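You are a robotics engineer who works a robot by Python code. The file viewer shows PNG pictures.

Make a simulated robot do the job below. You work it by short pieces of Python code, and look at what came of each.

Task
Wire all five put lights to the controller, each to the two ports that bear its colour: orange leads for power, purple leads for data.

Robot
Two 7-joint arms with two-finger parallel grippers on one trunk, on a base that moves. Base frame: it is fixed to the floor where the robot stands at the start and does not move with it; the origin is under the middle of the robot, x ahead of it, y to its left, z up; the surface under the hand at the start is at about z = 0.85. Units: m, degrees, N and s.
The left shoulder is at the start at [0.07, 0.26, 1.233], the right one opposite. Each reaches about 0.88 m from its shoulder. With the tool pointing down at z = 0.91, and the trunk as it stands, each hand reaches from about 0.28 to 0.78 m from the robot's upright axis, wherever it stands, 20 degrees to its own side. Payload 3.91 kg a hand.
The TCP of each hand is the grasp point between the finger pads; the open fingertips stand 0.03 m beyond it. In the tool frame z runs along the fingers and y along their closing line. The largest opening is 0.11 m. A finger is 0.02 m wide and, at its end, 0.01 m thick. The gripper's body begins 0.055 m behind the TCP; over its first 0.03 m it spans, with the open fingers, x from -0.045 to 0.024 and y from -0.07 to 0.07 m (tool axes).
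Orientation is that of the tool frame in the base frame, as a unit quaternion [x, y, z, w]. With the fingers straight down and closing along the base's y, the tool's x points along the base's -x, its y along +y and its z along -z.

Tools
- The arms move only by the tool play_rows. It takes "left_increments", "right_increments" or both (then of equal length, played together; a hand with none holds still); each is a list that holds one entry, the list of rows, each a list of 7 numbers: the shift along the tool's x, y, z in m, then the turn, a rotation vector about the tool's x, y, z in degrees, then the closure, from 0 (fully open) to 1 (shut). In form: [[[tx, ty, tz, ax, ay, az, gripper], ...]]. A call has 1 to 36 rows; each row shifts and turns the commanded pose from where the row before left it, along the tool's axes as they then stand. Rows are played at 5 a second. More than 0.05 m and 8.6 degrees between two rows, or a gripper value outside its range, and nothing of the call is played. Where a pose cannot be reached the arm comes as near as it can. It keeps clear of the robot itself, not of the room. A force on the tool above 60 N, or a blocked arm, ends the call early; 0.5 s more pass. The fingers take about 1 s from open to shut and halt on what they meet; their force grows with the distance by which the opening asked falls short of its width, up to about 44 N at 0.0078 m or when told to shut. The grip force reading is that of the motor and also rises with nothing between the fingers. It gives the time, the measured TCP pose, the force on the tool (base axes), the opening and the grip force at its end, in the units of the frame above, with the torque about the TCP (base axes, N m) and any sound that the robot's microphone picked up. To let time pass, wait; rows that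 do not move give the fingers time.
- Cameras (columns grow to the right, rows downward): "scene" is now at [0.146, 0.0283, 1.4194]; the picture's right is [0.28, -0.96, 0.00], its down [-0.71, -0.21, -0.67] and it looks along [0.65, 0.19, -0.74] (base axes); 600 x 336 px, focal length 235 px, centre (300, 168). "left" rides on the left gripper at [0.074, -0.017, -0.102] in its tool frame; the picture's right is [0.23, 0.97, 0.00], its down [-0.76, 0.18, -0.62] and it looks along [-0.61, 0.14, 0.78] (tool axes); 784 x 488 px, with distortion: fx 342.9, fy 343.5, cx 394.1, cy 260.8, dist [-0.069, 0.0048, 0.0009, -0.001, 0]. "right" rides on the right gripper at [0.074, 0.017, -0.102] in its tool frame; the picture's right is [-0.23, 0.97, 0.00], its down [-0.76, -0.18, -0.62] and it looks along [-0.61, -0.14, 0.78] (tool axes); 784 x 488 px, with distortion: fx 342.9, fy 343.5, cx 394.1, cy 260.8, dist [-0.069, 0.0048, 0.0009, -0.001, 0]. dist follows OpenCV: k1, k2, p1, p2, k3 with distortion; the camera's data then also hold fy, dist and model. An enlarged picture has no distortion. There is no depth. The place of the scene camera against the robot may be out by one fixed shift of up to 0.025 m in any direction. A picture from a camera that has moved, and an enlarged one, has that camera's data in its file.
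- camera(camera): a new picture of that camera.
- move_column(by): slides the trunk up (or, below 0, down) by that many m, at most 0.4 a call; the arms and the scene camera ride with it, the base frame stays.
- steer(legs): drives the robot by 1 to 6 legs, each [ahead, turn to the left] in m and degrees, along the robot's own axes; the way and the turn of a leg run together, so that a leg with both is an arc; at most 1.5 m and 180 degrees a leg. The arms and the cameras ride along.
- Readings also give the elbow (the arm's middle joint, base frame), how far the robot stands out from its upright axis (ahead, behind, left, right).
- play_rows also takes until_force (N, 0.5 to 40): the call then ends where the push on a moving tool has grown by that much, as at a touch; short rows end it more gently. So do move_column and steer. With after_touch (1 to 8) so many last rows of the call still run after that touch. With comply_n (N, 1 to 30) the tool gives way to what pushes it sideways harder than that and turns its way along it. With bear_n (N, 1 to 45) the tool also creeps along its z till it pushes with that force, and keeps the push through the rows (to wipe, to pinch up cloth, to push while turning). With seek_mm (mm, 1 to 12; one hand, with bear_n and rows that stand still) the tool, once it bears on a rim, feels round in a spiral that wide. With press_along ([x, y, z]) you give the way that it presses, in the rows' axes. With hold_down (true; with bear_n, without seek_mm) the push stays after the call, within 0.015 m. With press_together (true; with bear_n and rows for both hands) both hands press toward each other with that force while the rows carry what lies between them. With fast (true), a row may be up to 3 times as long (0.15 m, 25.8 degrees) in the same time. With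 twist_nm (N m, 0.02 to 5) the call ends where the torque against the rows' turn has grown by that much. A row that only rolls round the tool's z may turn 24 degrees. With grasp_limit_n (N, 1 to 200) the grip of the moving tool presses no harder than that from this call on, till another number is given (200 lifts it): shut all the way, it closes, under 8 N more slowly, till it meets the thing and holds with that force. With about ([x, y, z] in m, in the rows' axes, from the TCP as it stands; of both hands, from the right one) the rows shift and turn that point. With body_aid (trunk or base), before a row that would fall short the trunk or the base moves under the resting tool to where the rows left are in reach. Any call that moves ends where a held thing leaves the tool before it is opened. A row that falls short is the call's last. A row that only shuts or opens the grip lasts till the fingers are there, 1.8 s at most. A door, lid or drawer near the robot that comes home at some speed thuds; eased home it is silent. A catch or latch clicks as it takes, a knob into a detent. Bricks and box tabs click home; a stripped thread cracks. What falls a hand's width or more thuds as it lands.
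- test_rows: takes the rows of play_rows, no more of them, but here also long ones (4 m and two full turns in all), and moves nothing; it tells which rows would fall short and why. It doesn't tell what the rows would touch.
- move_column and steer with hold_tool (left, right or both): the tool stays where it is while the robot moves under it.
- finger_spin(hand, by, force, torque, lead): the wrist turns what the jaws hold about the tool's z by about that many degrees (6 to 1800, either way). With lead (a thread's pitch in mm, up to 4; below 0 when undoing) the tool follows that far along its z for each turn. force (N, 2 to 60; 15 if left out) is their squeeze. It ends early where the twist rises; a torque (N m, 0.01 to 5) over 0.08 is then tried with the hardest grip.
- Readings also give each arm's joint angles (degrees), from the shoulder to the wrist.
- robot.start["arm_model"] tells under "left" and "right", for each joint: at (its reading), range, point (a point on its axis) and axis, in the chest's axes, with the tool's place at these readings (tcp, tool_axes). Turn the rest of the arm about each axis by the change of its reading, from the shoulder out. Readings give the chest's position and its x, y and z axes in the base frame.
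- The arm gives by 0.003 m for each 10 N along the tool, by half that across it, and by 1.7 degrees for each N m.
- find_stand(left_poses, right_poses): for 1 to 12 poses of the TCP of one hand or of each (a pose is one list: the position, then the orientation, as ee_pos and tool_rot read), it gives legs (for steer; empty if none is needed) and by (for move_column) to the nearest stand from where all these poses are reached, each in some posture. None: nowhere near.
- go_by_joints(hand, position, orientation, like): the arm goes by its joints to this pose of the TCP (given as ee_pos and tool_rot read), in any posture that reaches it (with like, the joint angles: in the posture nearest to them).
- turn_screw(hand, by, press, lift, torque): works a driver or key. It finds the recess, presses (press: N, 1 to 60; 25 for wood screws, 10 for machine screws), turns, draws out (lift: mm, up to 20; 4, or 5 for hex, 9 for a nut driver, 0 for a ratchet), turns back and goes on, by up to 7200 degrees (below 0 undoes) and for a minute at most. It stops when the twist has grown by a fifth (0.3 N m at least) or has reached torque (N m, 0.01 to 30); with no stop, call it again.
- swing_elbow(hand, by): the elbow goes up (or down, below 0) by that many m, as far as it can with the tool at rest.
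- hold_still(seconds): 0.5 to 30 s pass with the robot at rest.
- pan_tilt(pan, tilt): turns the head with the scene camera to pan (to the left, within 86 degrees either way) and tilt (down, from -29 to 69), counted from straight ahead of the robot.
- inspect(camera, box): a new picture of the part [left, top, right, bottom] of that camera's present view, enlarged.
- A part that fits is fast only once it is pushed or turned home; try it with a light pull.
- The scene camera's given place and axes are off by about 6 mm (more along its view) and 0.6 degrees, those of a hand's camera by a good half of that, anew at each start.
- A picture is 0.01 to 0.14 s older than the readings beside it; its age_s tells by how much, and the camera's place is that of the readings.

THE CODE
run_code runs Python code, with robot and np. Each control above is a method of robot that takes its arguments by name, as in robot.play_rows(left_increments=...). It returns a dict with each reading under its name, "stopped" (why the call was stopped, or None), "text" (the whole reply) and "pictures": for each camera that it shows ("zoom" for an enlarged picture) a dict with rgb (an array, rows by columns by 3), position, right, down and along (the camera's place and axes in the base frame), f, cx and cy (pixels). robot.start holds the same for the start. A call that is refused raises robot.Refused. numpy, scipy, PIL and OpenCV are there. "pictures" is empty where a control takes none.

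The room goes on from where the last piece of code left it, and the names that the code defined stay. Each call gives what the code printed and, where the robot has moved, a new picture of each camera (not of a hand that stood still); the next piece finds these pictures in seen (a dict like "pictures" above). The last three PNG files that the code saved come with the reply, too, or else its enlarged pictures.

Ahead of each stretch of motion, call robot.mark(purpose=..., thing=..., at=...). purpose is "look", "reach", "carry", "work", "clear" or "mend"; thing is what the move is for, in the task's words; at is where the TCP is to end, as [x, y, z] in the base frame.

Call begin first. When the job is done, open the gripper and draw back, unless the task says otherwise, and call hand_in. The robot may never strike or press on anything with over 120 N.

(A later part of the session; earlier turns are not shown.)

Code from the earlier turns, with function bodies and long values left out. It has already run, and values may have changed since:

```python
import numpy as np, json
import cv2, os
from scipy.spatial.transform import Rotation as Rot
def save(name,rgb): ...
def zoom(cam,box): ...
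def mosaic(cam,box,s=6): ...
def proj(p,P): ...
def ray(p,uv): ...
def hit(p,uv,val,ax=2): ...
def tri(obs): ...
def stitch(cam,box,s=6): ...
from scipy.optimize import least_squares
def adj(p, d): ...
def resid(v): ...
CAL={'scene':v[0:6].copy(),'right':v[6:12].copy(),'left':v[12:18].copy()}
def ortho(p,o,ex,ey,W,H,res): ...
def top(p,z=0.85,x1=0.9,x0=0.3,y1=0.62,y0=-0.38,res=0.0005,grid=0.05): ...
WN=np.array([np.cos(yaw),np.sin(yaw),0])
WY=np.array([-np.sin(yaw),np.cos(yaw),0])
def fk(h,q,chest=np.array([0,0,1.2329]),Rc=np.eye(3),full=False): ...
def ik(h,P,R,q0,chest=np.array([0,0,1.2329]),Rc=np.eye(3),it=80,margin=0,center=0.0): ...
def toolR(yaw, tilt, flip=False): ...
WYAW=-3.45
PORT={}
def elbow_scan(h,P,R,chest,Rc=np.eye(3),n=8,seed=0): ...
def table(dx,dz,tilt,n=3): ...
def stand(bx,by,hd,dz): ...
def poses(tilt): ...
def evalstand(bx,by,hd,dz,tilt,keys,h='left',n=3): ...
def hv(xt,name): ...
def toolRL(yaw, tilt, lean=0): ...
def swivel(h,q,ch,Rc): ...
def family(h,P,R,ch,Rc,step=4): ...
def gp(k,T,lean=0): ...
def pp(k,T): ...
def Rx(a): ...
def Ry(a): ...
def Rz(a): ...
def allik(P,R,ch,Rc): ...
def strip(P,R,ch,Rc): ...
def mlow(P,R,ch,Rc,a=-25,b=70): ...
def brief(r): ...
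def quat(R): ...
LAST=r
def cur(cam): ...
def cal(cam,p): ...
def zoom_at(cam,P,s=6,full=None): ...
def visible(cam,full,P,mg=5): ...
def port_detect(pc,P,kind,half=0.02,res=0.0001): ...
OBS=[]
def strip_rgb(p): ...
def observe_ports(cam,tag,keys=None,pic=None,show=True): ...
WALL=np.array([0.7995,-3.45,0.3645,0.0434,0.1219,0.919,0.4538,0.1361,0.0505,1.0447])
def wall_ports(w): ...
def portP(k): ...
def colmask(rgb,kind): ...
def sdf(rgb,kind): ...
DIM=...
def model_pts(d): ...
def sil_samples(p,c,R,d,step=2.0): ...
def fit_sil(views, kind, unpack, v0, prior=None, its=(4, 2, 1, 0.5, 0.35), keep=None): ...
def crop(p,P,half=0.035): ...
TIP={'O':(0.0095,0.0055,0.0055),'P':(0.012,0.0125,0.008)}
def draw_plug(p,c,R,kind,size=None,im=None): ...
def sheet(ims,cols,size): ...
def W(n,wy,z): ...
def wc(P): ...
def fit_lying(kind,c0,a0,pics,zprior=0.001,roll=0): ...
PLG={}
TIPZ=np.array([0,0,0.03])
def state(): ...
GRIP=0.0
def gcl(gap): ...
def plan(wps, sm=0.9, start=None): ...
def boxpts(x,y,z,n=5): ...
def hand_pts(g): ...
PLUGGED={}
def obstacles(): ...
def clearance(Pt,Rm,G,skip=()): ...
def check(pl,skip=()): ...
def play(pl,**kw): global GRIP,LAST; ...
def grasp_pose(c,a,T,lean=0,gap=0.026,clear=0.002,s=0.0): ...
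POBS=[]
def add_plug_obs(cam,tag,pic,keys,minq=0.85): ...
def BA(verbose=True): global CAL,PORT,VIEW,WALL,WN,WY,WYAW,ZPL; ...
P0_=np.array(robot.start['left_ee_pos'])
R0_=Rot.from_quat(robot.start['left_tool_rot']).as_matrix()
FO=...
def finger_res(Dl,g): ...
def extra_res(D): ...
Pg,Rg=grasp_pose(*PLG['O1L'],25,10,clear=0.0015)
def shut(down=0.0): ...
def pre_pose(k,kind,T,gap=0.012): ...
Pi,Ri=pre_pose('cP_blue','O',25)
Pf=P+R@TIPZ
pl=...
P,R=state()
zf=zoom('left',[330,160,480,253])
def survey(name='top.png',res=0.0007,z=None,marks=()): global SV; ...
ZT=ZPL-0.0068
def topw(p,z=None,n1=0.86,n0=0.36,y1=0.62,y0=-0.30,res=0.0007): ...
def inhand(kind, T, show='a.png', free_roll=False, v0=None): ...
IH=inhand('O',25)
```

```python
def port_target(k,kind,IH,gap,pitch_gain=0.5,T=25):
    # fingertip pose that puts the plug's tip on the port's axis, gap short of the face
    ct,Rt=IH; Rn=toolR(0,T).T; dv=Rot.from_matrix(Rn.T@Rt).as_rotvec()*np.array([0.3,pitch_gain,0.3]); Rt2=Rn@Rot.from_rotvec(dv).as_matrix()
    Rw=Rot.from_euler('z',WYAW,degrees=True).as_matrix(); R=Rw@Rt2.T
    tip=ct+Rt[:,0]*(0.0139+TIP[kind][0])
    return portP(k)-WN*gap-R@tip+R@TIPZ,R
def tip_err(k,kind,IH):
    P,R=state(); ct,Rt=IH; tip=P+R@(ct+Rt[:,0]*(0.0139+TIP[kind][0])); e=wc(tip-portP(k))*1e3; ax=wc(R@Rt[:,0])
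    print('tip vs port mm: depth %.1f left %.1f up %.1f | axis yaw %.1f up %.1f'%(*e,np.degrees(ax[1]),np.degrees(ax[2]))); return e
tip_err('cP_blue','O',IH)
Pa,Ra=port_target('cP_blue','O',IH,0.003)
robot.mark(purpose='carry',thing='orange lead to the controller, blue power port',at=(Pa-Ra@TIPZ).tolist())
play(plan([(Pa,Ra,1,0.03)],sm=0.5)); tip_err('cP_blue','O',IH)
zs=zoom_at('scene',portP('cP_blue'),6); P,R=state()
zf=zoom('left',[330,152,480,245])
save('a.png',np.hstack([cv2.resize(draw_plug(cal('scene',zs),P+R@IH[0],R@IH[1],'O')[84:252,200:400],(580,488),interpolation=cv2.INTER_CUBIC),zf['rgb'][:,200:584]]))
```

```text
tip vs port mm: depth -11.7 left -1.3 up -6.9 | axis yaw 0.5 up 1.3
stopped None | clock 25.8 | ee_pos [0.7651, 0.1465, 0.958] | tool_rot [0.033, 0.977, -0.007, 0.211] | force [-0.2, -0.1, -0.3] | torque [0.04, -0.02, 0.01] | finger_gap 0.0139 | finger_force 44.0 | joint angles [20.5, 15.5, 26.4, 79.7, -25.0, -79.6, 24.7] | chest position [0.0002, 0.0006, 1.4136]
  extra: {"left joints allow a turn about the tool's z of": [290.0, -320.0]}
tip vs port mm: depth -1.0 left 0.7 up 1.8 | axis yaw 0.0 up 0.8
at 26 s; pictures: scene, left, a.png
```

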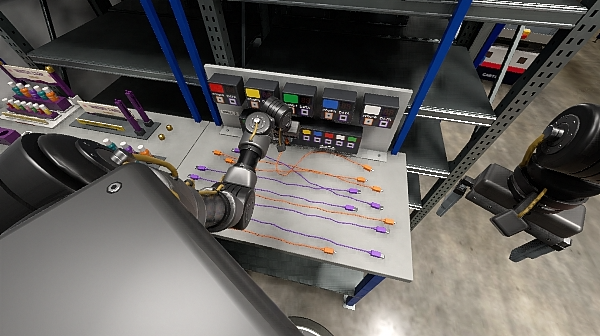

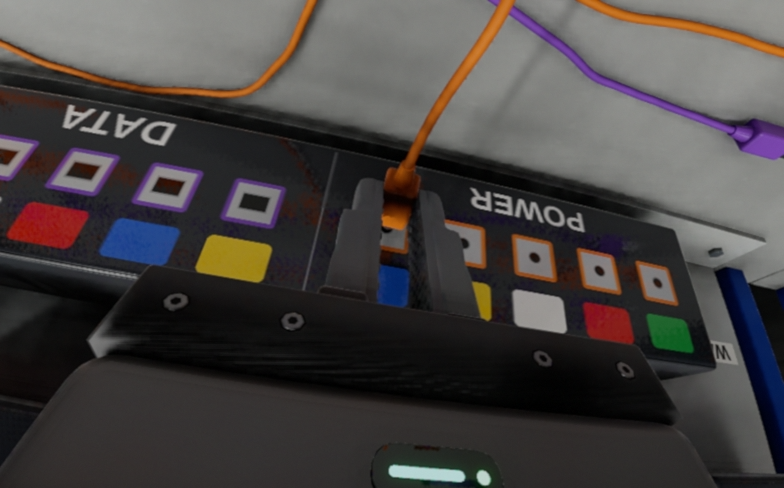

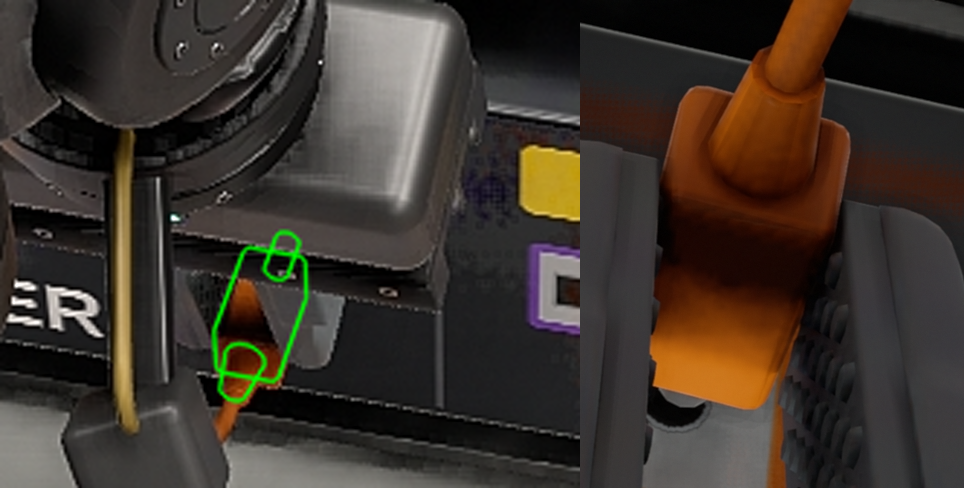

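```python
rc=robot.camera(camera='left'); print(rc['text'], [k for k in rc])
def camB(p): 
    B=np.stack([p['right'],p['down'],p['along']],1); U,_,Vt=np.linalg.svd(B); return U@Vt
p0=robot.start['pictures']['left']; CT=R0_.T@(p0['position']-P0_); CR=R0_.T@camB(p0); print(CT)
def tool_from_cam(p):
    R=camB(p)@CR.T; return p['position']-R@CT,R
P,R=state(); Pc,Rc_=tool_from_cam(rc['pictures']['left']); print((Pc-P)*1e3,np.degrees(Rot.from_matrix(R.T@Rc_).as_rotvec()))
print(LAST['pictures'].keys())
for o in OBS:
    if o[1]=='L3': print('L3',tool_from_cam(o[2])[0]); break
for o in POBS:
    if o[1] in('L2','L1'): print(o[1],tool_from_cam(o[2])[0])
```

```text
taken ['stopped', 'text', 'taken', 'pictures']
[ 0.0745 -0.0177 -0.1013]
[-0.6198  1.7912 -0.9848] [ 0.1106  0.0442 -0.0033]
dict_keys([])
L3 [0.7557 0.1447 0.949 ]
L1 [0.6302 0.3379 1.0516]
L1 [0.6302 0.3379 1.0516]
L2 [0.7651 0.4111 0.9181]
L2 [0.7651 0.4111 0.9181]
L2 [0.7651 0.4111 0.9181]
L2 [0.7651 0.4111 0.9181]
L2 [0.7651 0.4111 0.9181]
at 26 s; pictures: none, as the robot has not moved
```

```python
observe_ports('left','L4')
def pnp(tag,cam='left',sp=0.002,sr=0.15):
    ob=[o for o in OBS if o[0]==cam and o[1]==tag]
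    def res(v):
        r=[]
        for _,_,p,k,uv in ob:
            pc=adj(p,CAL[cam]+v*1e-3); d=(portP(k)-pc['position'])@pc['along']; r+=list((proj(pc,portP(k))-uv)/p['f']*d/0.00008)
        return np.r_[r,v[:3]*1e-3/sp,v[3:]*1e-3/np.radians(sr)]
    s=least_squares(res,np.zeros(6)); return s.x*1e-3,s.cost,len(ob)
for t in ('L1','L3','L4'):
    v,c,n=pnp(t); p=[o[2] for o in OBS if o[1]==t][0]; print(t,n,round(c,1),camB(p)@v[:3]*1e3,np.degrees(v[3:]))
print((Pa-Ra@TIPZ), LAST['left_ee_pos'], Pc)
```

```text
left L4 {'cP_green': (np.float64(3.3), np.float64(-1.4)), 'cP_red': (np.float64(3.0), np.float64(-1.4)), 'cP_white': (np.float64(2.8), np.float64(-1.4)), 'cD_yellow': (np.float64(1.6), np.float64(-1.2)), 'cD_blue': (np.float64(1.2), np.float64(-1.2)), 'cD_red': (np.float64(0.8), np.float64(-1.2))}
L1 4 0.2 [ 0.3047  0.2064 -0.7832] [ 0.0278  0.0302 -0.018 ]
L3 6 0.4 [-0.101   0.1486  0.8289] [-0.0132 -0.0186  0.0287]
L4 6 1.2 [ 1.0475 -2.2518  0.4512] [-0.0338  0.0606  0.0314]
[0.7631 0.1458 0.9562] [0.7651, 0.1465, 0.958] [0.7645 0.1483 0.957 ]
at 26 s; pictures: 183_zoom.png, 184_zoom.png, 185_zoom.png
```

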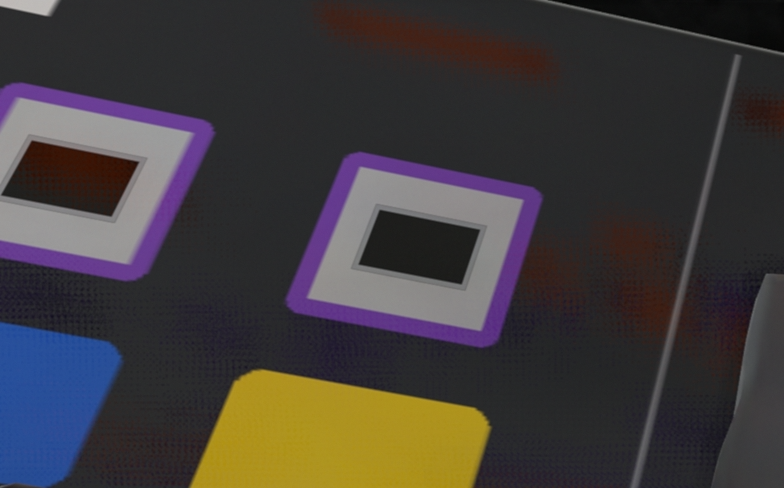

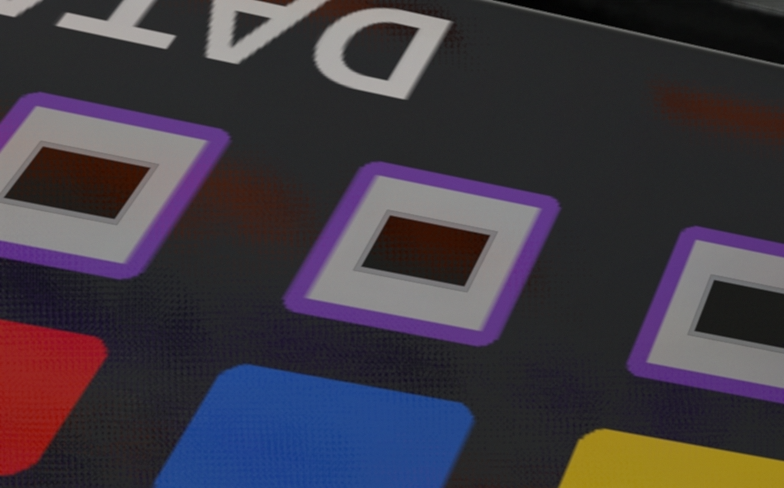

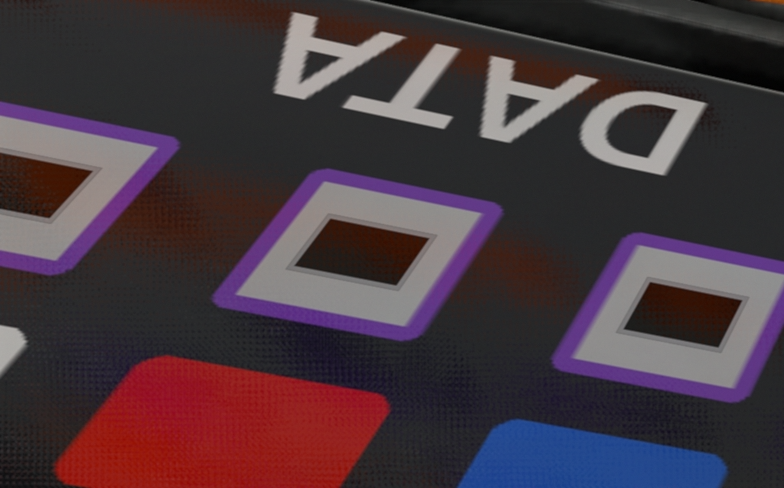

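```python
READ={'L0':(robot.start['left_ee_pos'],robot.start['left_tool_rot']),'L1':([0.6305,0.3381,1.0506],[-0.363,0.882,0.113,0.279]),'L2':([0.7662,0.4127,0.9168],[-0.684,0.692,0.087,0.213]),
      'L3':([0.7541,0.1448,0.949],[0.029,0.976,-0.006,0.215]),'L4':([0.7651,0.1465,0.958],[0.033,0.977,-0.007,0.211])}
cts=[];crs=[]
for t,(p_,q_) in READ.items():
    p=[o[2] for o in OBS+POBS if o[1]==t][0]; R=Rot.from_quat(q_).as_matrix(); cts.append(R.T@(p['position']-np.array(p_))); crs.append(R.T@camB(p))
print(np.array(cts)*1e3); CR=Rot.from_matrix(np.array(crs)).mean().as_matrix(); print([np.round(np.degrees(Rot.from_matrix(CR.T@c).as_rotvec()),2) for c in crs])
CT=np.array([0.0742,-0.0172,-0.1018])
def nomcam(pic,P,R):
    q=dict(pic); q['position']=P+R@CT; q['right'],q['down'],q['along']=(R@CR).T; return q
def fuse(p,p_,q_):
    Pc,Rc=tool_from_cam(p); return (Pc+np.array(p_))/2,Rot.from_matrix(np.array([Rc,Rot.from_quat(q_).as_matrix()])).mean().as_matrix()
for Ls in (OBS,POBS):
    for i,o in enumerate(Ls):
        if o[0]=='left' and 'fused' not in o[2]:
            p=nomcam(o[2],*fuse(o[2],*READ[o[1]])); p['fused']=1; Ls[i]=(o[0],o[1],p,o[3],o[4])
FO=[(nomcam(p,P,R),P,R,h_,ob) for p,P,R,h_,ob in FO]
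import inspect as _i
def BA(verbose=True):
    global WALL,WN,WY,WYAW,PORT,CAL,VIEW,ZPL
    tags=sorted({(o[0],o[1]) for o in OBS+POBS}); nt=len(tags); cn=['scene','right','left']; pk=sorted({o[3] for o in POBS})
    def res(v):
        w=v[:10]; D={c:v[10+6*i:16+6*i] for i,c in enumerate(cn)}; V={t:v[28+6*i:34+6*i] for i,t in enumerate(tags)}; T=v[28+6*nt:-1].reshape(-1,2)
        PP=wall_ports(w)[3]; PP.update({k:np.r_[T[i],v[-1]] for i,k in enumerate(pk)}); r=[]; cache={}
        for cam,tag,p,k,uv in OBS+POBS:
            if (cam,tag) not in cache: cache[(cam,tag)]=adj(p,D[cam]+V[(cam,tag)])
            pc=dict(cache[(cam,tag)]); pc.update(f=p['f'],cx=p['cx'],cy=p['cy']); dist=(PP[k]-pc['position'])@pc['along']
            r+=list((proj(pc,PP[k])-uv)/p['f']*dist/((0.00004 if k in PORT else 0.0002)+0.0002*dist))
        r+=list(D['scene'][:3]/0.015)+list(D['scene'][3:]/np.radians(0.5))
        for c in ('right','left'): r+=list(D[c][:3]/0.0025)+list(D[c][3:]/np.radians(0.3))
        for t in tags: r+=list(V[t][:3]/{'scene':0.004,'right':0.0009,'left':0.0006}[t[0]])+list(V[t][3:]/np.radians(0.07))
        r+=list(extra_res(D))
        return np.array(r)
    v0=np.r_[WALL,CAL['scene'],CAL['right'],CAL['left'],np.zeros(6*nt),np.array([PLG[k][0][:2] for k in pk]).ravel(),0.856]
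    s=least_squares(res,v0,x_scale=np.r_[[1e-3,0.1],[1e-3]*(len(v0)-2)],max_nfev=8); v=s.x
    WALL=v[:10]; WN,WY,PORT,_=wall_ports(WALL); WYAW=WALL[1]; ZPL=v[-1]
    for i,c in enumerate(cn): CAL[c]=v[10+6*i:16+6*i]
    VIEW={t:v[28+6*i:34+6*i] for i,t in enumerate(tags)}
    if verbose:
        sd=np.sqrt(np.diag(np.linalg.inv(s.jac.T@s.jac)))
        print('cost',round(s.cost,1),'n',len(s.fun),'wall',WALL,'sd mm',np.round(sd[[0,2,5]]*1e3,1),'plug z',round(ZPL,4),round(sd[-1]*1e3,1))
        for i,c in enumerate(cn): print(c,np.round(CAL[c][:3]*1e3,1),np.round(np.degrees(CAL[c][3:]),2),'sd',np.round(sd[10+6*i:13+6*i]*1e3,1))
    return {k:np.r_[v[28+6*nt:-1].reshape(-1,2)[i],v[-1]] for i,k in enumerate(pk)}
pp_=BA(); ZT=ZPL-0.0068; print(extra_res.g)
for k,c in pp_.items(): PLG[k]=(c,PLG[k][1])
# ---- pose tracking
CMD=fuse(rc['pictures']['left'],*READ['L4'])
def state(): return CMD[0].copy(),CMD[1].copy()
def measured():
    return fuse(robot.camera(camera='left')['pictures']['left'],LAST['left_ee_pos'],LAST['left_tool_rot'])
def blend(A,B,k): return A[0]+k*(B[0]-A[0]),A[1]@Rot.from_rotvec(k*Rot.from_matrix(A[1].T@B[1]).as_rotvec()).as_matrix()
def hcam(pic,pose=None): return adj(nomcam(pic,*(pose or CMD)),CAL['left'])
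def brief(r):
    ex={k:v for k,v in r.items() if k not in robot.start and not k.startswith('left joints allow')}
    print('t',r['clock'],'stop:',r['stopped'],'F(wall)',np.round(wc(np.array(r['left_force'])),1),'gap',r['left_finger_gap'],'q',np.round(r['left_joint angles']).astype(int).tolist(),ex if ex else '')
def play(pl,sync=0.5,**kw):
    global LAST,GRIP,CMD
    rows=pl[0] if isinstance(pl,tuple) else pl
    for i in range(0,len(rows),36):
        LAST=robot.play_rows(left_increments=[rows[i:i+36]],**kw); GRIP=rows[i:i+36][-1][6]; P,R=CMD
        for r_ in rows[i:i+36]: P=P+R@np.array(r_[:3]); R=R@Rot.from_rotvec(np.radians(r_[3:6])).as_matrix()
        CMD=(P,R)
        if LAST['stopped']: break
    brief(LAST); M=measured(); d=wc(M[0]-CMD[0])*1e3; da=np.degrees(Rot.from_matrix(CMD[1].T@M[1]).magnitude())
    if np.linalg.norm(d)>1.8 or da>0.4: print('   measured-commanded mm',np.round(d,1),'deg',round(da,1))
    if LAST['stopped'] or 'bear_n' in kw or (sync and np.linalg.norm(d)>4): sync=1
    CMD=blend(CMD,M,sync); return LAST
def hzoom(P,s,pose=None):
    f0=dict(FULL); uv=proj(hcam(f0,pose),P); w,h=784/s,488/s
    x=np.clip(uv[0]-w/2,0,784-w); y=np.clip(uv[1]-h/2,0,488-h); return zoom('left',[x,y,x+w,y+h])
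FULL=strip_rgb(rc['pictures']['left'])
NV=[5]
def locate(pose=None,store=False):
    # hand pose from the ports seen by the hand camera
    P,R=pose or CMD; ob=[]; pc0=hcam(FULL,(P,R))
    for k in PORT:
        d=portP(k)-pc0['position']
        if k in PLUGGED or d@pc0['along']/np.linalg.norm(d)<0.62: continue
        uv=proj(pc0,portP(k))
        if not(15<uv[0]<770 and 10<uv[1]<255+uv[0]*0.15): continue
        z=hzoom(portP(k),4,(P,R)); pc=hcam(z,(P,R)); Q,im=port_detect(pc,portP(k),k[1])
        if Q is not None and np.linalg.norm(Q-portP(k))<0.012: ob.append((strip_rgb(z),k,proj(pc,Q)))
    def ps(v): return P+v[:3]*1e-3,Rot.from_rotvec(v[3:]*1e-3).as_matrix()@R
    def res(v):
        r=[]
        for p,k,uv in ob:
            pc=hcam(p,ps(v)); d=(portP(k)-pc['position'])@pc['along']; r+=list((proj(pc,portP(k))-uv)/p['f']*d/0.00008)
        return np.r_[r,v[:3]/1.0,v[3:]*1e-3/np.radians(0.1)]
    s=least_squares(res,np.zeros(6),loss='soft_l1',f_scale=2.0)
    print('located by',len(ob),'ports: shift mm',np.round(wc(s.x[:3]),1),'cost',round(s.cost,1))
    if store and ob:
        NV[0]+=1; M=measured()
        for p,k,uv in ob: OBS.append(('left','L%d'%NV[0],dict(nomcam(p,*M),fused=1),k,uv))
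    return ps(s.x)
def inhand(kind,T,show='a.png',exp=(0,0,0),sd=(1.2,0.3,1.2)):
    z=zoom('left',[330,152,480,245]); P,R=CMD; zc=hcam(z); Rn=toolR(0,T).T
    def un(v):
        ct=TIPZ+Rn@(v[:3]*1e-3); Rt=Rn@Rot.from_euler('ZYX',v[3:6]*3,degrees=True).as_matrix()
        return P+R@ct,R@Rt,DIM[kind]
    D=sdf(z['rgb'],kind)+0.7
    pr=lambda v:np.r_[(v[:3]-np.array(exp))/np.array(sd),v[3]*3/0.7,v[4]*3/1.5,v[5]*3/1.0]
    def keep(p,uv,Pm): return ~((Pm[:,1]<-0.004)&(Pm[:,0]>-0.011))
    v,g,md=fit_sil([(zc,D)],kind,un,np.r_[exp,0,0,0],prior=pr,its=(2,1,0.5,0.25,0.15),keep=keep)
    c,Rp,_=un(v); print('in hand: shift mm',np.round(v[:3],2),'yaw,pitch,roll',np.round(v[3:]*3,1),'q',round(g,2),round(md,3))
    if show: save(show,cv2.resize(draw_plug(zc,c,Rp,kind)[:,200:584],None,fx=0.7,fy=0.7,interpolation=cv2.INTER_AREA))
    return R.T@(c-P),R.T@Rp
CMD=locate(); IH=inhand('O',25,exp=(1.5,0,-4),sd=(2,0.3,2)); tip_err('cP_blue','O',IH)
```

```text
[[  74.4975  -17.7    -101.3492]
 [  74.272   -17.9075 -102.3112]
 [  75.422   -16.6114 -103.3229]
 [  73.1058  -17.917  -100.6448]
 [  75.4981  -15.7635 -100.8483]]
[array([ 0.01,  0.  , -0.02]), array([-0.05,  0.13,  0.03]), array([ 0.01, -0.14,  0.13]), array([-0.05,  0.08, -0.05]), array([ 0.08, -0.07, -0.08])]
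cost 22.4 n 356 wall [ 0.7949 -3.3231  0.3622  0.043   0.1224  0.9243  0.4511  0.1349  0.05    1.0492] sd mm [0.7 0.9 0.8] plug z 0.8563 0.8
scene [ 2.  -0.1 17.9] [-0.11  0.14  0.16] sd [2.9 2.9 2.9]
right [ 1.8 -1.8 -1.9] [-0.06 -0.16 -0.45] sd [0.9 1.  1. ]
left [-1.2  2.5 -2.7] [ 0.17  0.13 -0.27] sd [0.2 0.6 0.6]
[0.0098 0.001  0.0302 0.0003]
located by 6 ports: shift mm [ 0.2 -0.7 -0.1] cost 0.7
in hand: shift mm [ 1.55  0.05 -4.29] yaw,pitch,roll [ 0.5 -0.3  0.4] q 0.83 0.163
tip vs port mm: depth -2.5 left 0.1 up 1.0 | axis yaw 0.0 up -0.4
at 26 s; pictures: a.png
```

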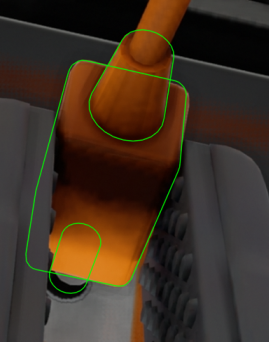

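```python
def push_rows(k,kind,IH,T=25,start=0.002,over=0.004,step=0.002):
    Pa,Ra=port_target(k,kind,IH,start,T=T); P,R=state(); d=wc(Pa-(P+R@TIPZ))
    if d[0]<0: Pa=Pa-WN*d[0]; start=start-d[0]
    rows=plan([(Pa,Ra,1,0.03)],sm=0.4)[0]; n=int(np.ceil((start+TIP[kind][0]+over)/step)); s=(start+TIP[kind][0]+over)/n
    rows+=[[0.,0,0,0,0,0,1.]]+[[*map(float,Ra.T@WN*s),0,0,0,1.]]*n
    return rows,Pa+WN*(start+TIP[kind][0])-Ra@TIPZ
rows,at=push_rows('cP_blue','O',IH)
robot.mark(purpose='work',thing='orange plug into the controller, blue power port',at=at.tolist())
play(rows,until_force=15); print(LAST['text'][:300])
CMD=locate(); IH2=inhand('O',25,exp=(1.5,0,-4.3),sd=(2,0.3,2)); tip_err('cP_blue','O',IH2)
```

```text
t 28.1 stop: None F(wall) [-11.4  -1.4   0.5] gap 0.0139 q [22, 17, 25, 76, -24, -78, 25] {'heard': 'snap'}
   measured-commanded mm [-4.5  0.  -0.1] deg 0.7
clock: 28.1
left_ee_pos: [0.7754, 0.1462, 0.9557]
left_tool_rot: [0.03, 0.977, -0.011, 0.209]
left_force: [-11.5, -0.7, 0.5]
left_torque: [-0.05, 0.31, -0.09]
left_finger_gap: 0.0139
left_finger_force: 43.7
left_joint angles: [22.3, 16.6, 25.4, 76.2, -24.2, -78.1, 24.6]
left_elbow: [0.3985, 0.2004, 
located by 7 ports: shift mm [-0.3  0.1  0.8] cost 0.8
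in hand: shift mm [ 1.32 -0.11 -3.86] yaw,pitch,roll [ 0.2 -1.2  0.6] q 0.74 0.122
tip vs port mm: depth 8.1 left -0.4 up 1.1 | axis yaw 0.0 up 0.5
at 28 s; pictures: scene, left, a.png
```

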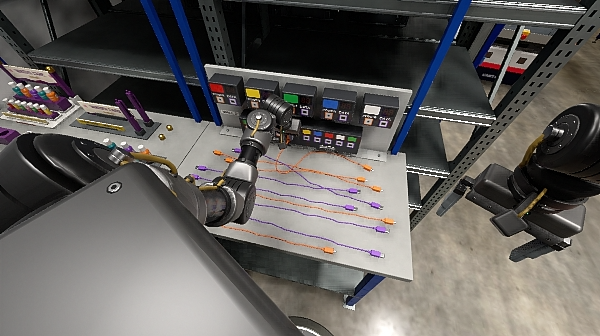

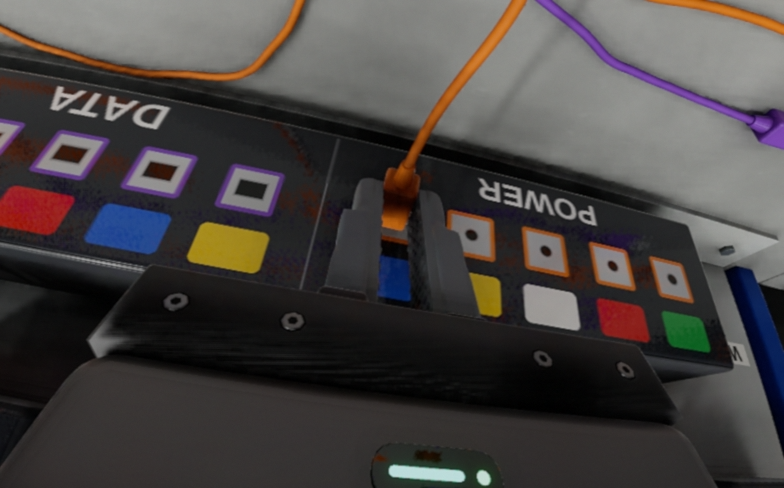

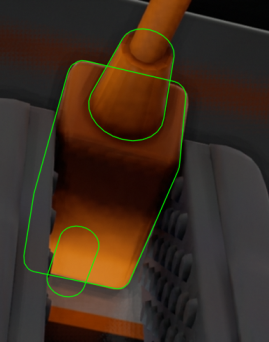

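```python
ACT=CMD; CMD=(CMD[0]+WN*0.0048-np.array([0,0,0.0007]),Ra)
d=CMD[1].T@(-WN*0.0061/3)
robot.mark(purpose='work',thing='light pull on the orange plug',at=(ACT[0]-WN*0.001).tolist())
play([[*map(float,d),0,0,0,1.]]*3+[[0.,0,0,0,0,0,1.]]*2,sync=0)
A=locate(measured()); print(wc(A[0]-ACT[0])*1e3); save('a.png',np.zeros((8,8,3)))
```

```text
t 29.2 stop: None F(wall) [ 2.4  0.4 -0.7] gap 0.0139 q [22, 16, 26, 77, -24, -78, 25] {'left_mean force': [1.9, -0.97, 0.11], 'right_mean force': [-0.18, 0.05, 0.09]}
   measured-commanded mm [ 0.7 -0.2 -0.2] deg 0.7
located by 7 ports: shift mm [0.2 0.3 0.5] cost 1.1
[-0.4661  0.0293 -0.3843]
at 29 s; pictures: scene, a.png
```

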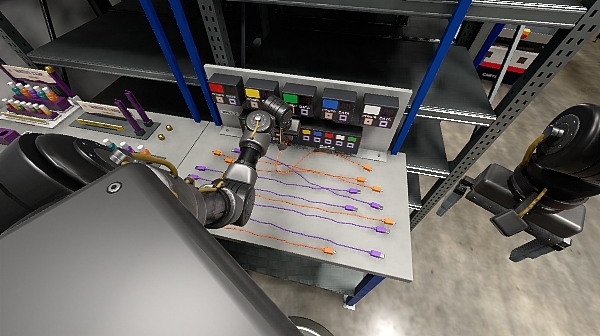

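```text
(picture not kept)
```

```python
GO=gcl(0.027)
def play(pl,sync=0.5,**kw):
    global LAST,GRIP,CMD
    rows=pl[0] if isinstance(pl,tuple) else pl
    for i in range(0,len(rows),36):
        LAST=robot.play_rows(left_increments=[rows[i:i+36]],**kw); GRIP=rows[i:i+36][-1][6]; P,R=CMD
        for r_ in rows[i:i+36]: P=P+R@np.array(r_[:3]); R=R@Rot.from_rotvec(np.radians(r_[3:6])).as_matrix()
        CMD=(P,R)
        if LAST['stopped']: break
    brief(LAST); M=measured(); d=wc(M[0]-CMD[0])*1e3; da=np.degrees(Rot.from_matrix(CMD[1].T@M[1]).magnitude())
    if np.linalg.norm(d)>1.8 or da>0.4: print('   measured-commanded mm',np.round(d,1),'deg',round(da,1))
    if LAST['stopped'] or 'bear_n' in kw or (sync and np.linalg.norm(d)>4): sync=1
    CMD=blend(CMD,M,sync); return LAST
def tipnow(): return CMD[0]+CMD[1]@TIPZ
def tcp(Pf,R): return (Pf-R@TIPZ).tolist()
def ok(pl,skip=(),minc=0.004):
    good=check(pl,skip); cl=clearance(*pl[1:],skip); bad={k:v for k,v in cl.items() if v<minc*1e3 and k!='table'}
    if not good or bad or cl.get('table',9)<-0.5: raise RuntimeError('path not ok %s'%bad)
    return pl
def release_wps():
    # back along the fingers, then out from the wall
    R=CMD[1]; Pf=tipnow()
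    return [(Pf-R[:,2]*0.03-WN*0.004,R,GO,0.1)]
def let_go():
    global GRIP
    rows=[[0.,0,0,0,0,0,GO]]*2; GRIP=GO; return rows
def with_rows(pre,pl): return (pre+pl[0],)+tuple(pl[1:])
def yawof(R): return np.degrees(np.arctan2(-R[0,1],R[1,1]))
def approach(name,T=25,lean=0,via=(),back=0.03,release=True,hand_yaw=None,gap=0.027,hover=0.05):
    c,a=PLG[name]; a=a if hand_yaw is None else hand_yaw
    Pg,Rg=grasp_pose(c,a,T,lean,gap=gap); Pp=Pg-Rg[:,2]*back; pre=let_go() if release else []
    wps=(release_wps() if release else [])+list(via)+[(Pp-Rg[:,2]*0.015+[0,0,hover-0.014],Rg,gcl(gap),0.2),(Pp,Rg,gcl(gap),0.1)]
    return with_rows(pre,plan(wps)),tcp(Pg,Rg)
def see_plug(name,show=True,roll=0):
    c0,a0=PLG[name]; z=hzoom(c0,3); zc=hcam(z); c0=np.r_[c0[:2],ZPL]
    c,a,g,ims=fit_lying(name[0],c0,a0,[zc],zprior=0.0005,roll=roll); print(name,'seen at',np.round(wc(c),4),'yaw',round(a,1),'moved mm',np.round(wc(c-c0)*1e3,1),'q',round(g,2))
    PLG[name]=(c,a); see_plug.im=ims[0]
    if show: save('a.png',ims[0])
    return g
PLUGGED['cP_blue']='O1L'
pl,at=approach('O2L',via=[(W(0.70,0.26,0.975),toolR(20,25),GO,0.2)]); ok(pl,skip=('plug_cP_blue',))
robot.mark(purpose='clear',thing='orange plug in the blue power port',at=tcp(*release_wps()[0][:2]))
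robot.mark(purpose='reach',thing='second orange lead, left plug',at=at)
play(pl); see_plug('O2L')
survey(None); save('top.png',topw(SV,res=0.0009))
```

```text
20 rows; every row is in reach ; clear mm {'ctrl': 8.6, 'lyellow': 13.0, 'lgreen': 13.0}
t 33.8 stop: None F(wall) [-0.4  1.  -0.5] gap 0.027 q [14, 32, 21, 62, 10, -84, 75] 
   measured-commanded mm [-0.5  0.2 -2.1] deg 0.7
O2L seen at [0.6963 0.475  0.8563] yaw 81.4 moved mm [-0.1  3.   0. ] q 0.85
at 34 s; pictures: scene, left, a.png, top.png
```

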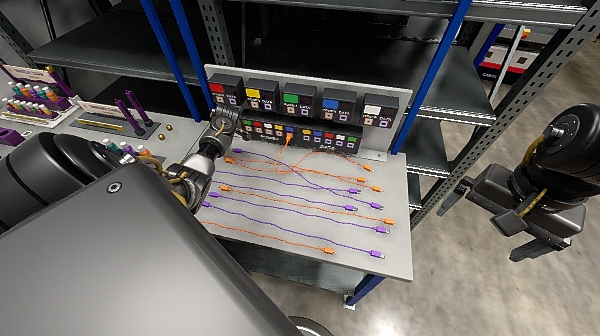

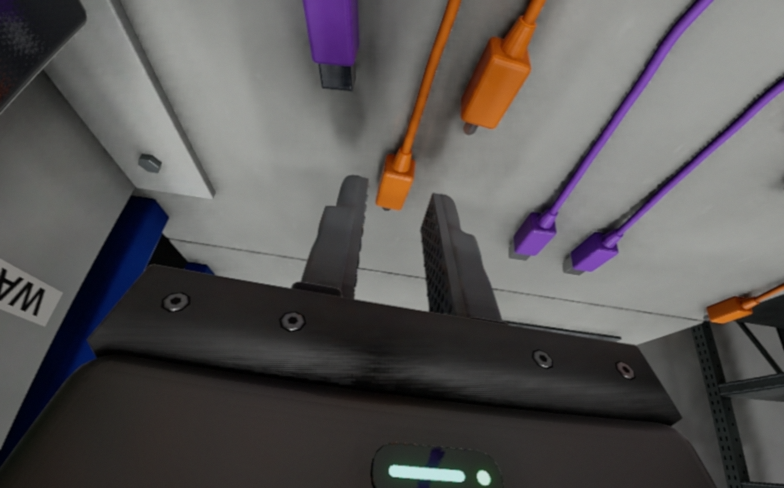

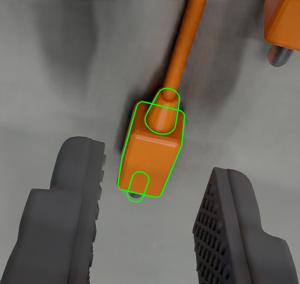

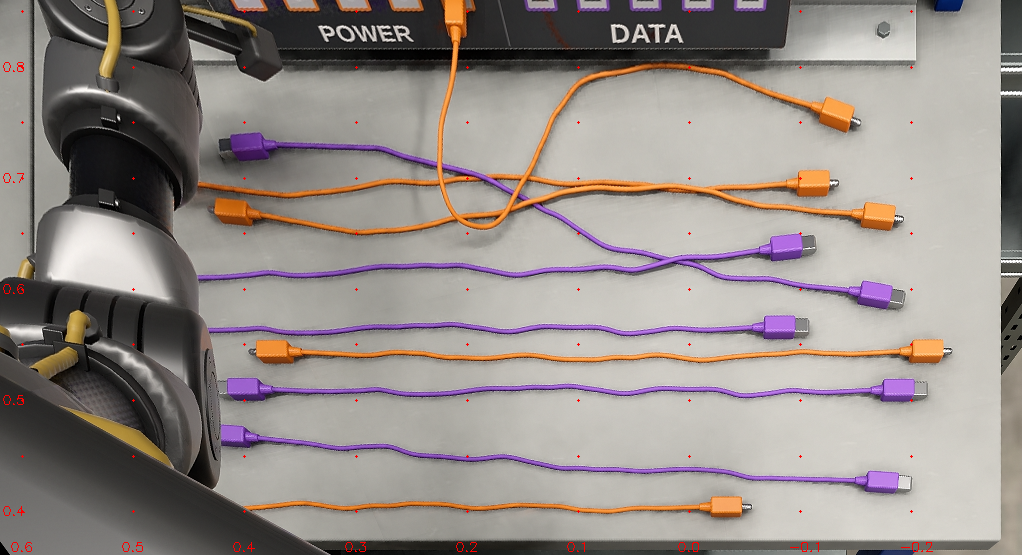

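```python
def resync(k=0.75):
    global CMD
    M=measured(); CMD=(CMD[0]+k*(M[0]-CMD[0]),blend(CMD,M,0.9)[1])
resync(); see_plug('O2L',show=False)
HOLD={}
def grip(name,T=25,lean=0,clear=0.0015,hand_yaw=None,s=0.0,gap=0.027):
    c,a=PLG[name]; a=a if hand_yaw is None else hand_yaw
    Pg,Rg=grasp_pose(c,a,T,lean,gap=gap,clear=clear,s=s); pl=plan([(Pg,Rg,gcl(gap),0.07)],sm=0.5); ok(pl)
    robot.mark(purpose='reach',thing=('orange' if name[0]=='O' else 'purple')+' plug on the bench',at=tcp(Pg,Rg))
    play(pl[0]+[[0.,0,0,0,0,0,gcl(gap)],[0.,0,0,0,0,0,1.],[0.,0,0,0,0,0,1.]],sync=0)
    HOLD.update(name=name,T=T,exp=(-s*1e3,0,(c[2]-Pg[2])*1e3+abs(lean)*0.08))
    if not 0.0115<LAST['left_finger_gap']<0.0155: raise RuntimeError('grip gap %s'%LAST['left_finger_gap'])
def carry_plan(k,via,gap=0.009,lift=0.03):
    kind=HOLD['name'][0]; T=HOLD['T']; Pi,Ri=pre_pose(k,kind,T,gap); Pi=Pi-np.array([0,0,HOLD['exp'][2]*1e-3]); R=CMD[1]
    up=-R[:,2]*0.5+np.array([0,0,0.5])
    return plan([(tipnow()+up*lift,R,1,0.1)]+list(via)+[(Pi-WN*0.035+[0,0,0.004],Ri,1,0.18),(Pi,Ri,1,0.08)]),tcp(Pi,Ri)
def portname(k): return ('controller, ' if k[0]=='c' else 'light, ')+k[3:]+(' power port' if k[1]=='P' else ' data port')
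def carry(k,via,**kw):
    global CMD,IH
    pl,at=carry_plan(k,via,**kw); ok(pl); kind=HOLD['name'][0]
    robot.mark(purpose='carry',thing=('orange' if kind=='O' else 'purple')+' lead to the '+portname(k),at=at)
    play(pl); resync(0.5); CMD=locate(store=True); IH=inhand(kind,HOLD['T'],exp=HOLD['exp']); HOLD['port']=k; return tip_err(k,kind,IH)
grip('O2L')
carry('cP_white',[(W(0.695,0.45,0.94),toolR(55,25),1,0.15),(W(0.68,0.39,0.965),toolR(10,25),1,0.15)])
```

```text
O2L seen at [0.6964 0.4737 0.8564] yaw 81.7 moved mm [ 0.1 -1.3  0.1] q 0.93
4 rows; every row is in reach ; clear mm {'table': 1.5}
t 35.6 stop: None F(wall) [-0.4 -0.2  1.9] gap 0.0138 q [16, 33, 21, 54, 9, -78, 75] {'left_mean force': [0.05, 0.03, 0.32], 'right_mean force': [-0.1, -0.08, -0.33]}
20 rows; every row is in reach ; clear mm {'table': 1.5}
t 40.0 stop: None F(wall) [ 0.7 -1.6 -0.9] gap 0.0138 q [18, 18, 39, 78, -34, -77, 22] 
located by 4 ports: shift mm [-0.5 -0.5  0.9] cost 5.3
in hand: shift mm [-0.31 -0.16  0.29] yaw,pitch,roll [ 0.4 -0.2 -0.2] q 0.96 0.072
tip vs port mm: depth -10.3 left -0.9 up 0.4 | axis yaw 0.6 up 0.3
at 40 s; pictures: scene, left, a.png
```

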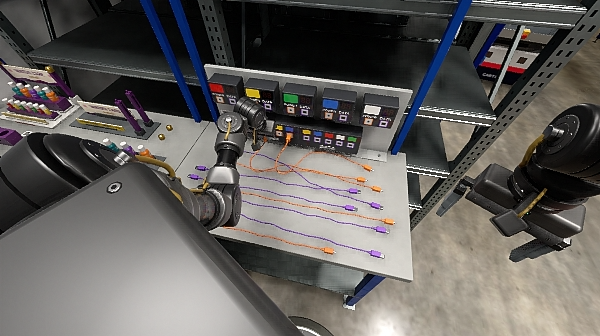

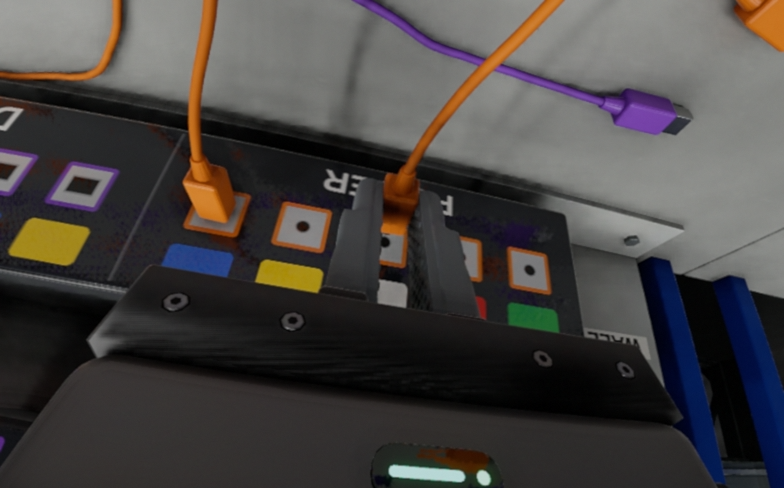

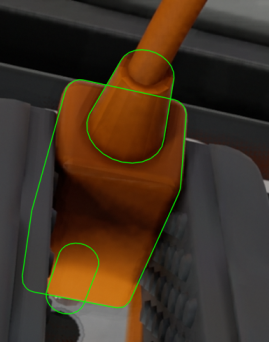

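```python
def seated(k,show=False):
    # fit a plug that sits in its port, seen by the hand camera
    kind='O' if k[1]=='P' else 'P'; c0=portP(k)-WN*0.0145; z=hzoom(c0,5); zc=hcam(z); Rw=Rot.from_euler('z',WYAW,degrees=True).as_matrix()
    def un(v): return c0+Rw@v[:3]*1e-3,Rw@Rot.from_euler('ZYX',v[3:]*3,degrees=True).as_matrix(),DIM[kind]
    v,g,md=fit_sil([(zc,sdf(z['rgb'],kind)+0.7)],kind,un,np.zeros(6),prior=lambda v:np.r_[v[0]/5,v[1]/0.5,v[2]/0.3,v[3]*3/2,v[4]*3/2,v[5]*3/10],its=(2,1,0.5,0.25))
    print(k,'gap to face %.1f mm'%(0.6-v[0]),np.round(v[1:3],1),np.round(v[3:]*3,1),'q',round(g,2))
    return draw_plug(zc,*un(v)[:2],kind)
LOG=[]
def insert(force=15,over=0.004,bias=(0,0)):
    global CMD,IH
    k=HOLD['port']; kind=HOLD['name'][0]; T=HOLD['T']; L=TIP[kind][0]; nm='orange' if kind=='O' else 'purple'
    Pa,Ra=port_target(k,kind,IH,0.003,T=T); Pa=Pa+WY*bias[0]*1e-3+np.array([0,0,bias[1]*1e-3]); d=wc(Pa-tipnow()); start=0.003
    if d[0]<0: Pa=Pa-WN*d[0]; start-=d[0]
    rows=plan([(Pa,Ra,1,0.03)],sm=0.3)[0]; tot=start+L+over; n=int(np.ceil(tot/0.0024))
    rows+=[[*map(float,Ra.T@WN*tot/n),0,0,0,1.]]*n
    robot.mark(purpose='work',thing=nm+' plug into the '+portname(k),at=tcp(Pa+WN*(start+L),Ra))
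    r=play(rows,sync=0,until_force=force); C=CMD; heard=r.get('heard')
    CMD=measured(); CMD=locate(); IH2=inhand(kind,T,exp=HOLD['exp']); e=tip_err(k,kind,IH2); A=CMD; CMD=C; IH=IH2
    LOG.append((k,e,heard,wc(np.array(r['left_force'])))); HOLD['A']=A
    if not heard or 'snap' not in str(heard) and 'click' not in str(heard) or e[0]<L*1e3-3: print('NOT SEATED'); return False
    return tug()
def tug():
    global CMD
    k=HOLD['port']; A=HOLD['A']; back=(CMD[0]-A[0])@WN+0.0015
    robot.mark(purpose='work',thing='light pull on the plug',at=(A[0]-WN*0.001).tolist())
    r=play([[*map(float,CMD[1].T@(-WN*back/2)),0,0,0,1.]]*2+[[0.,0,0,0,0,0,1.]]*2,sync=0)
    B=locate(measured()); mv=wc(B[0]-A[0])*1e3; print('pull N %.1f, hand moved mm'%(np.array(r['left_mean force'])@WN),np.round(mv,1))
    PLUGGED[k]=HOLD['name']; CMD=(B[0]-WN*0.0006,blend(CMD,B,0.8)[1]); return True
im=seated('cP_blue')
insert()
save('b.png',cv2.resize(im,None,fx=0.5,fy=0.5,interpolation=cv2.INTER_AREA))
```

```text
cP_blue gap to face 1.0 mm [0.4 0.3] [ 0.4 -1.2  4.1] q 0.95
t 42.3 stop: None F(wall) [-8.6  0.4  3.6] gap 0.0138 q [21, 21, 36, 72, -32, -75, 21] {'heard': 'snap'}
   measured-commanded mm [-4.2  0.6 -0.1] deg 0.4
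located by 4 ports: shift mm [ 0.2 -0.3  0.2] cost 0.5
in hand: shift mm [-0.1  -0.07  0.32] yaw,pitch,roll [ 0.4 -0.  -0.1] q 1.0 0.063
tip vs port mm: depth 9.7 left 0.2 up -0.1 | axis yaw 0.2 up -0.3
t 43.1 stop: None F(wall) [3.5 1.4 1.3] gap 0.0138 q [21, 21, 36, 73, -32, -74, 21] {'left_mean force': [2.48, 1.41, 1.79], 'right_mean force': [-0.06, -0.32, 0.35]}
   measured-commanded mm [ 0.8  1.1 -0.6] deg 0.4
located by 4 ports: shift mm [ 0.5 -1.   0.4] cost 1.1
pull N 2.4, hand moved mm [-0.2 -0.1 -0.2]
at 43 s; pictures: scene, left, a.png, b.png
```

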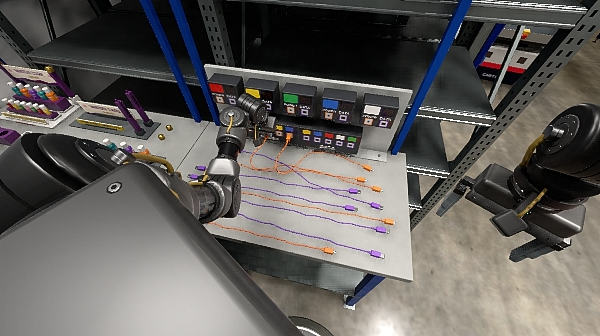

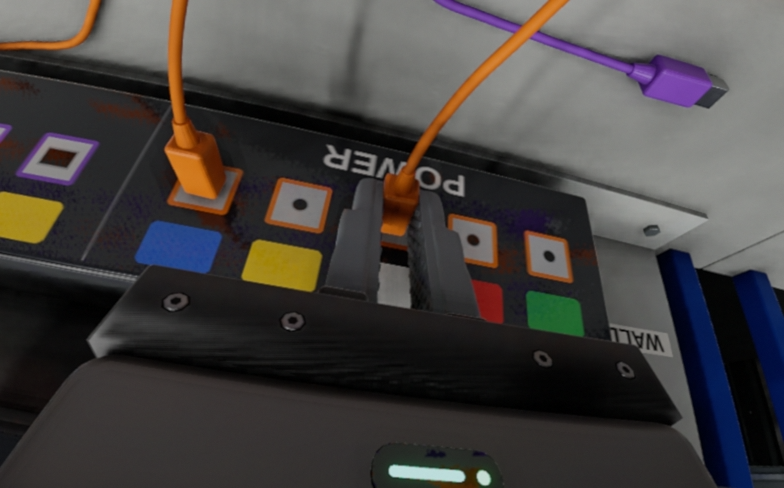

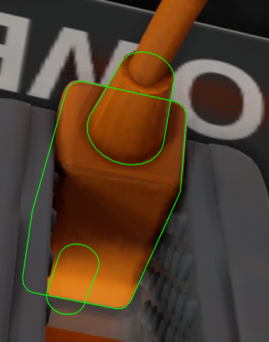

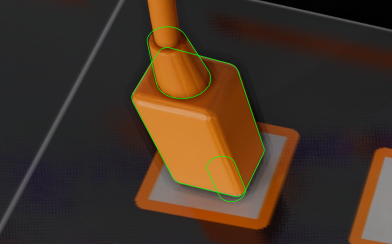

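```python
survey(None); save('top.png',topw(SV,res=0.0008))
```

```text
at 43 s; pictures: top.png
```

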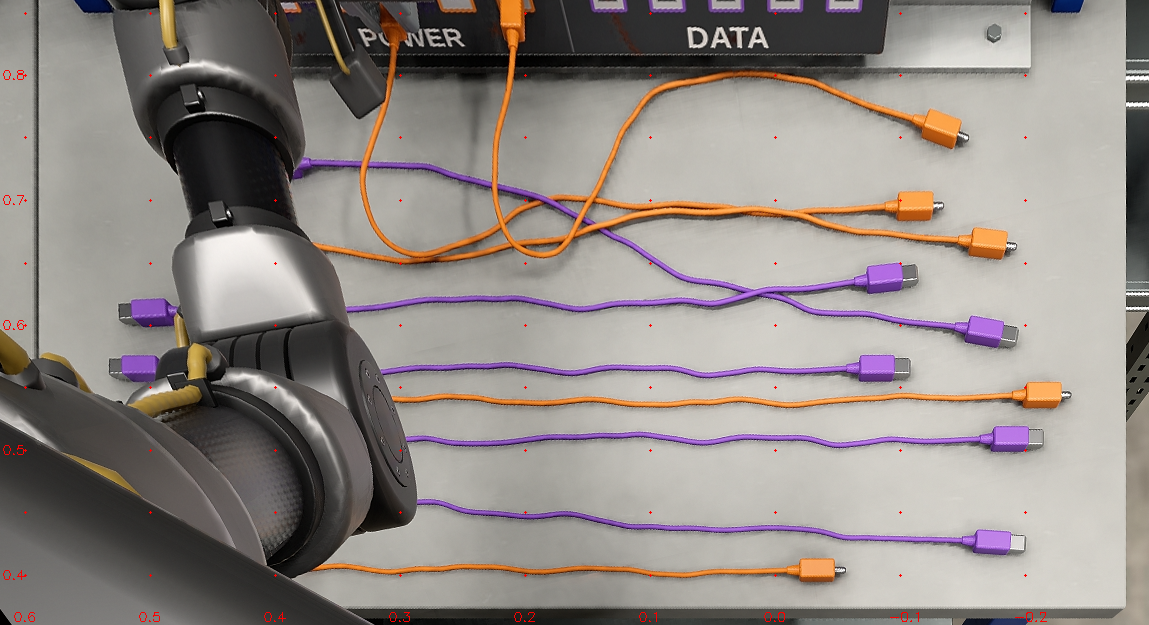

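```python
def goto_plug(name,via=(),**kw):
    last=HOLD.get('port'); pl,at=approach(name,via=via,**kw); ok(pl,skip=('plug_%s'%last,))
    n=len(let_go()) if kw.get('release',True) else 0
    if n:
        robot.mark(purpose='clear',thing='plug in the '+portname(last),at=CMD[0].tolist()); play(pl[0][:n],sync=0)
    robot.mark(purpose='reach',thing=('orange' if name[0]=='O' else 'purple')+' plug on the bench',at=at)
    play(pl[0][n:]); resync(0.5); return see_plug(name)
g=goto_plug('O3R',via=[(W(0.715,0.23,0.99),toolR(-15,25),GO,0.2),(W(0.675,-0.03,0.98),toolR(-75,25),GO,0.22)])
```

```text
22 rows; every row is in reach ; clear mm {'ctrl': 5.1, 'lyellow': 13.1, 'lgreen': 16.9}
t 44.7 stop: None F(wall) [ 0.1  0.1 -0.1] gap 0.0266 q [21, 20, 37, 73, -32, -74, 21] {'left_mean force': [-0.16, 0.04, 0.39], 'right_mean force': [0.07, 0.1, 0.33]}
t 51.2 stop: None F(wall) [0.5 0.1 1.1] gap 0.0266 q [57, 16, -61, 34, -60, -9, 23] 
   measured-commanded mm [-3.2 -0.2 -1.1] deg 0.3
O3R seen at [ 0.6642 -0.1685  0.8564] yaw -100.6 moved mm [0.6 0.  0.1] q 1.0
at 51 s; pictures: scene, left, a.png
```

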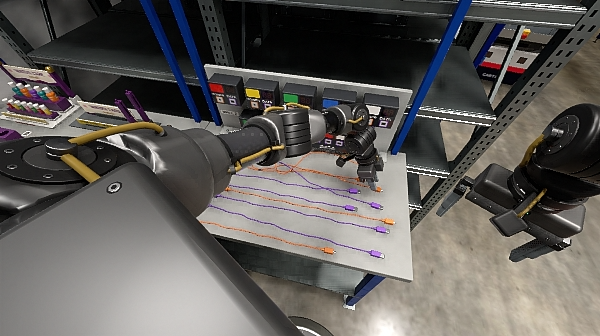

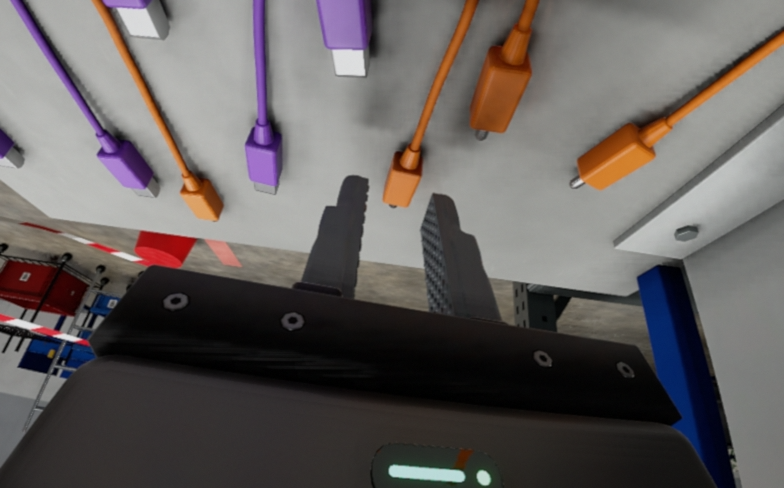

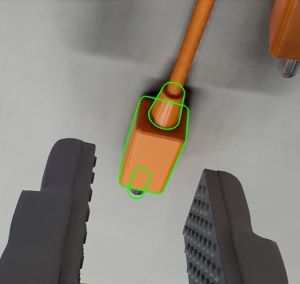

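```python
def arm_info(r=None):
    r=r or LAST; ch=np.array(r['chest position']); Rc=np.array(r['chest axes']).T
    if abs(Rc[0,1])>0.1 and Rc[1,0]>0: Rc=Rc.T
    p,R,pts,_=fk('left',r['left_joint angles'],ch,Rc,True); print('elbow',np.round(wc(pts[3]),3),'w5',np.round(wc(pts[4]),3),'w6',np.round(wc(pts[5]),3),'fk err',np.round(np.linalg.norm(p-np.array(r['left_ee_pos']))*1e3,1))
arm_info()
grip('O3R')
carry('cP_green',[(W(0.655,-0.12,0.93),toolR(-85,25),1,0.15),(W(0.64,-0.02,1.0),toolR(-55,25),1,0.18),(W(0.635,0.16,1.03),toolR(-15,25),1,0.2),(W(0.66,0.33,0.98),toolR(WYAW,25),1,0.2)])
arm_info()
```

```text
elbow [0.506 0.108 1.226] w5 [ 0.683 -0.023  1.147] w6 [ 0.674 -0.065  1.083] fk err 2.9
4 rows; every row is in reach ; clear mm {'table': 1.5}
t 53.3 stop: None F(wall) [0.4 0.2 0.7] gap 0.0139 q [62, 6, -87, 14, -52, 17, 28] {'left_mean force': [0.14, -0.02, 0.31], 'right_mean force': [-0.12, 0.08, 0.29]}
25 rows; every row is in reach ; clear mm {'table': 1.5}
t 58.6 stop: None F(wall) [ 0.5  0.6 -0.1] gap 0.0139 q [37, 71, -62, 71, -40, -16, 108] 
   measured-commanded mm [-1.4  1.7  1.4] deg 0.3
located by 2 ports: shift mm [-0.5  0.   0.1] cost 0.2
in hand: shift mm [ 0.73 -0.12  1.5 ] yaw,pitch,roll [0.1 0.2 0.1] q 0.94 0.079
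tip vs port mm: depth -10.0 left 1.2 up 1.3 | axis yaw -0.1 up -0.3
elbow [0.445 0.45  1.301] w5 [0.642 0.385 1.195] w6 [0.668 0.364 1.124] fk err 1.0
at 59 s; pictures: scene, left, a.png
```

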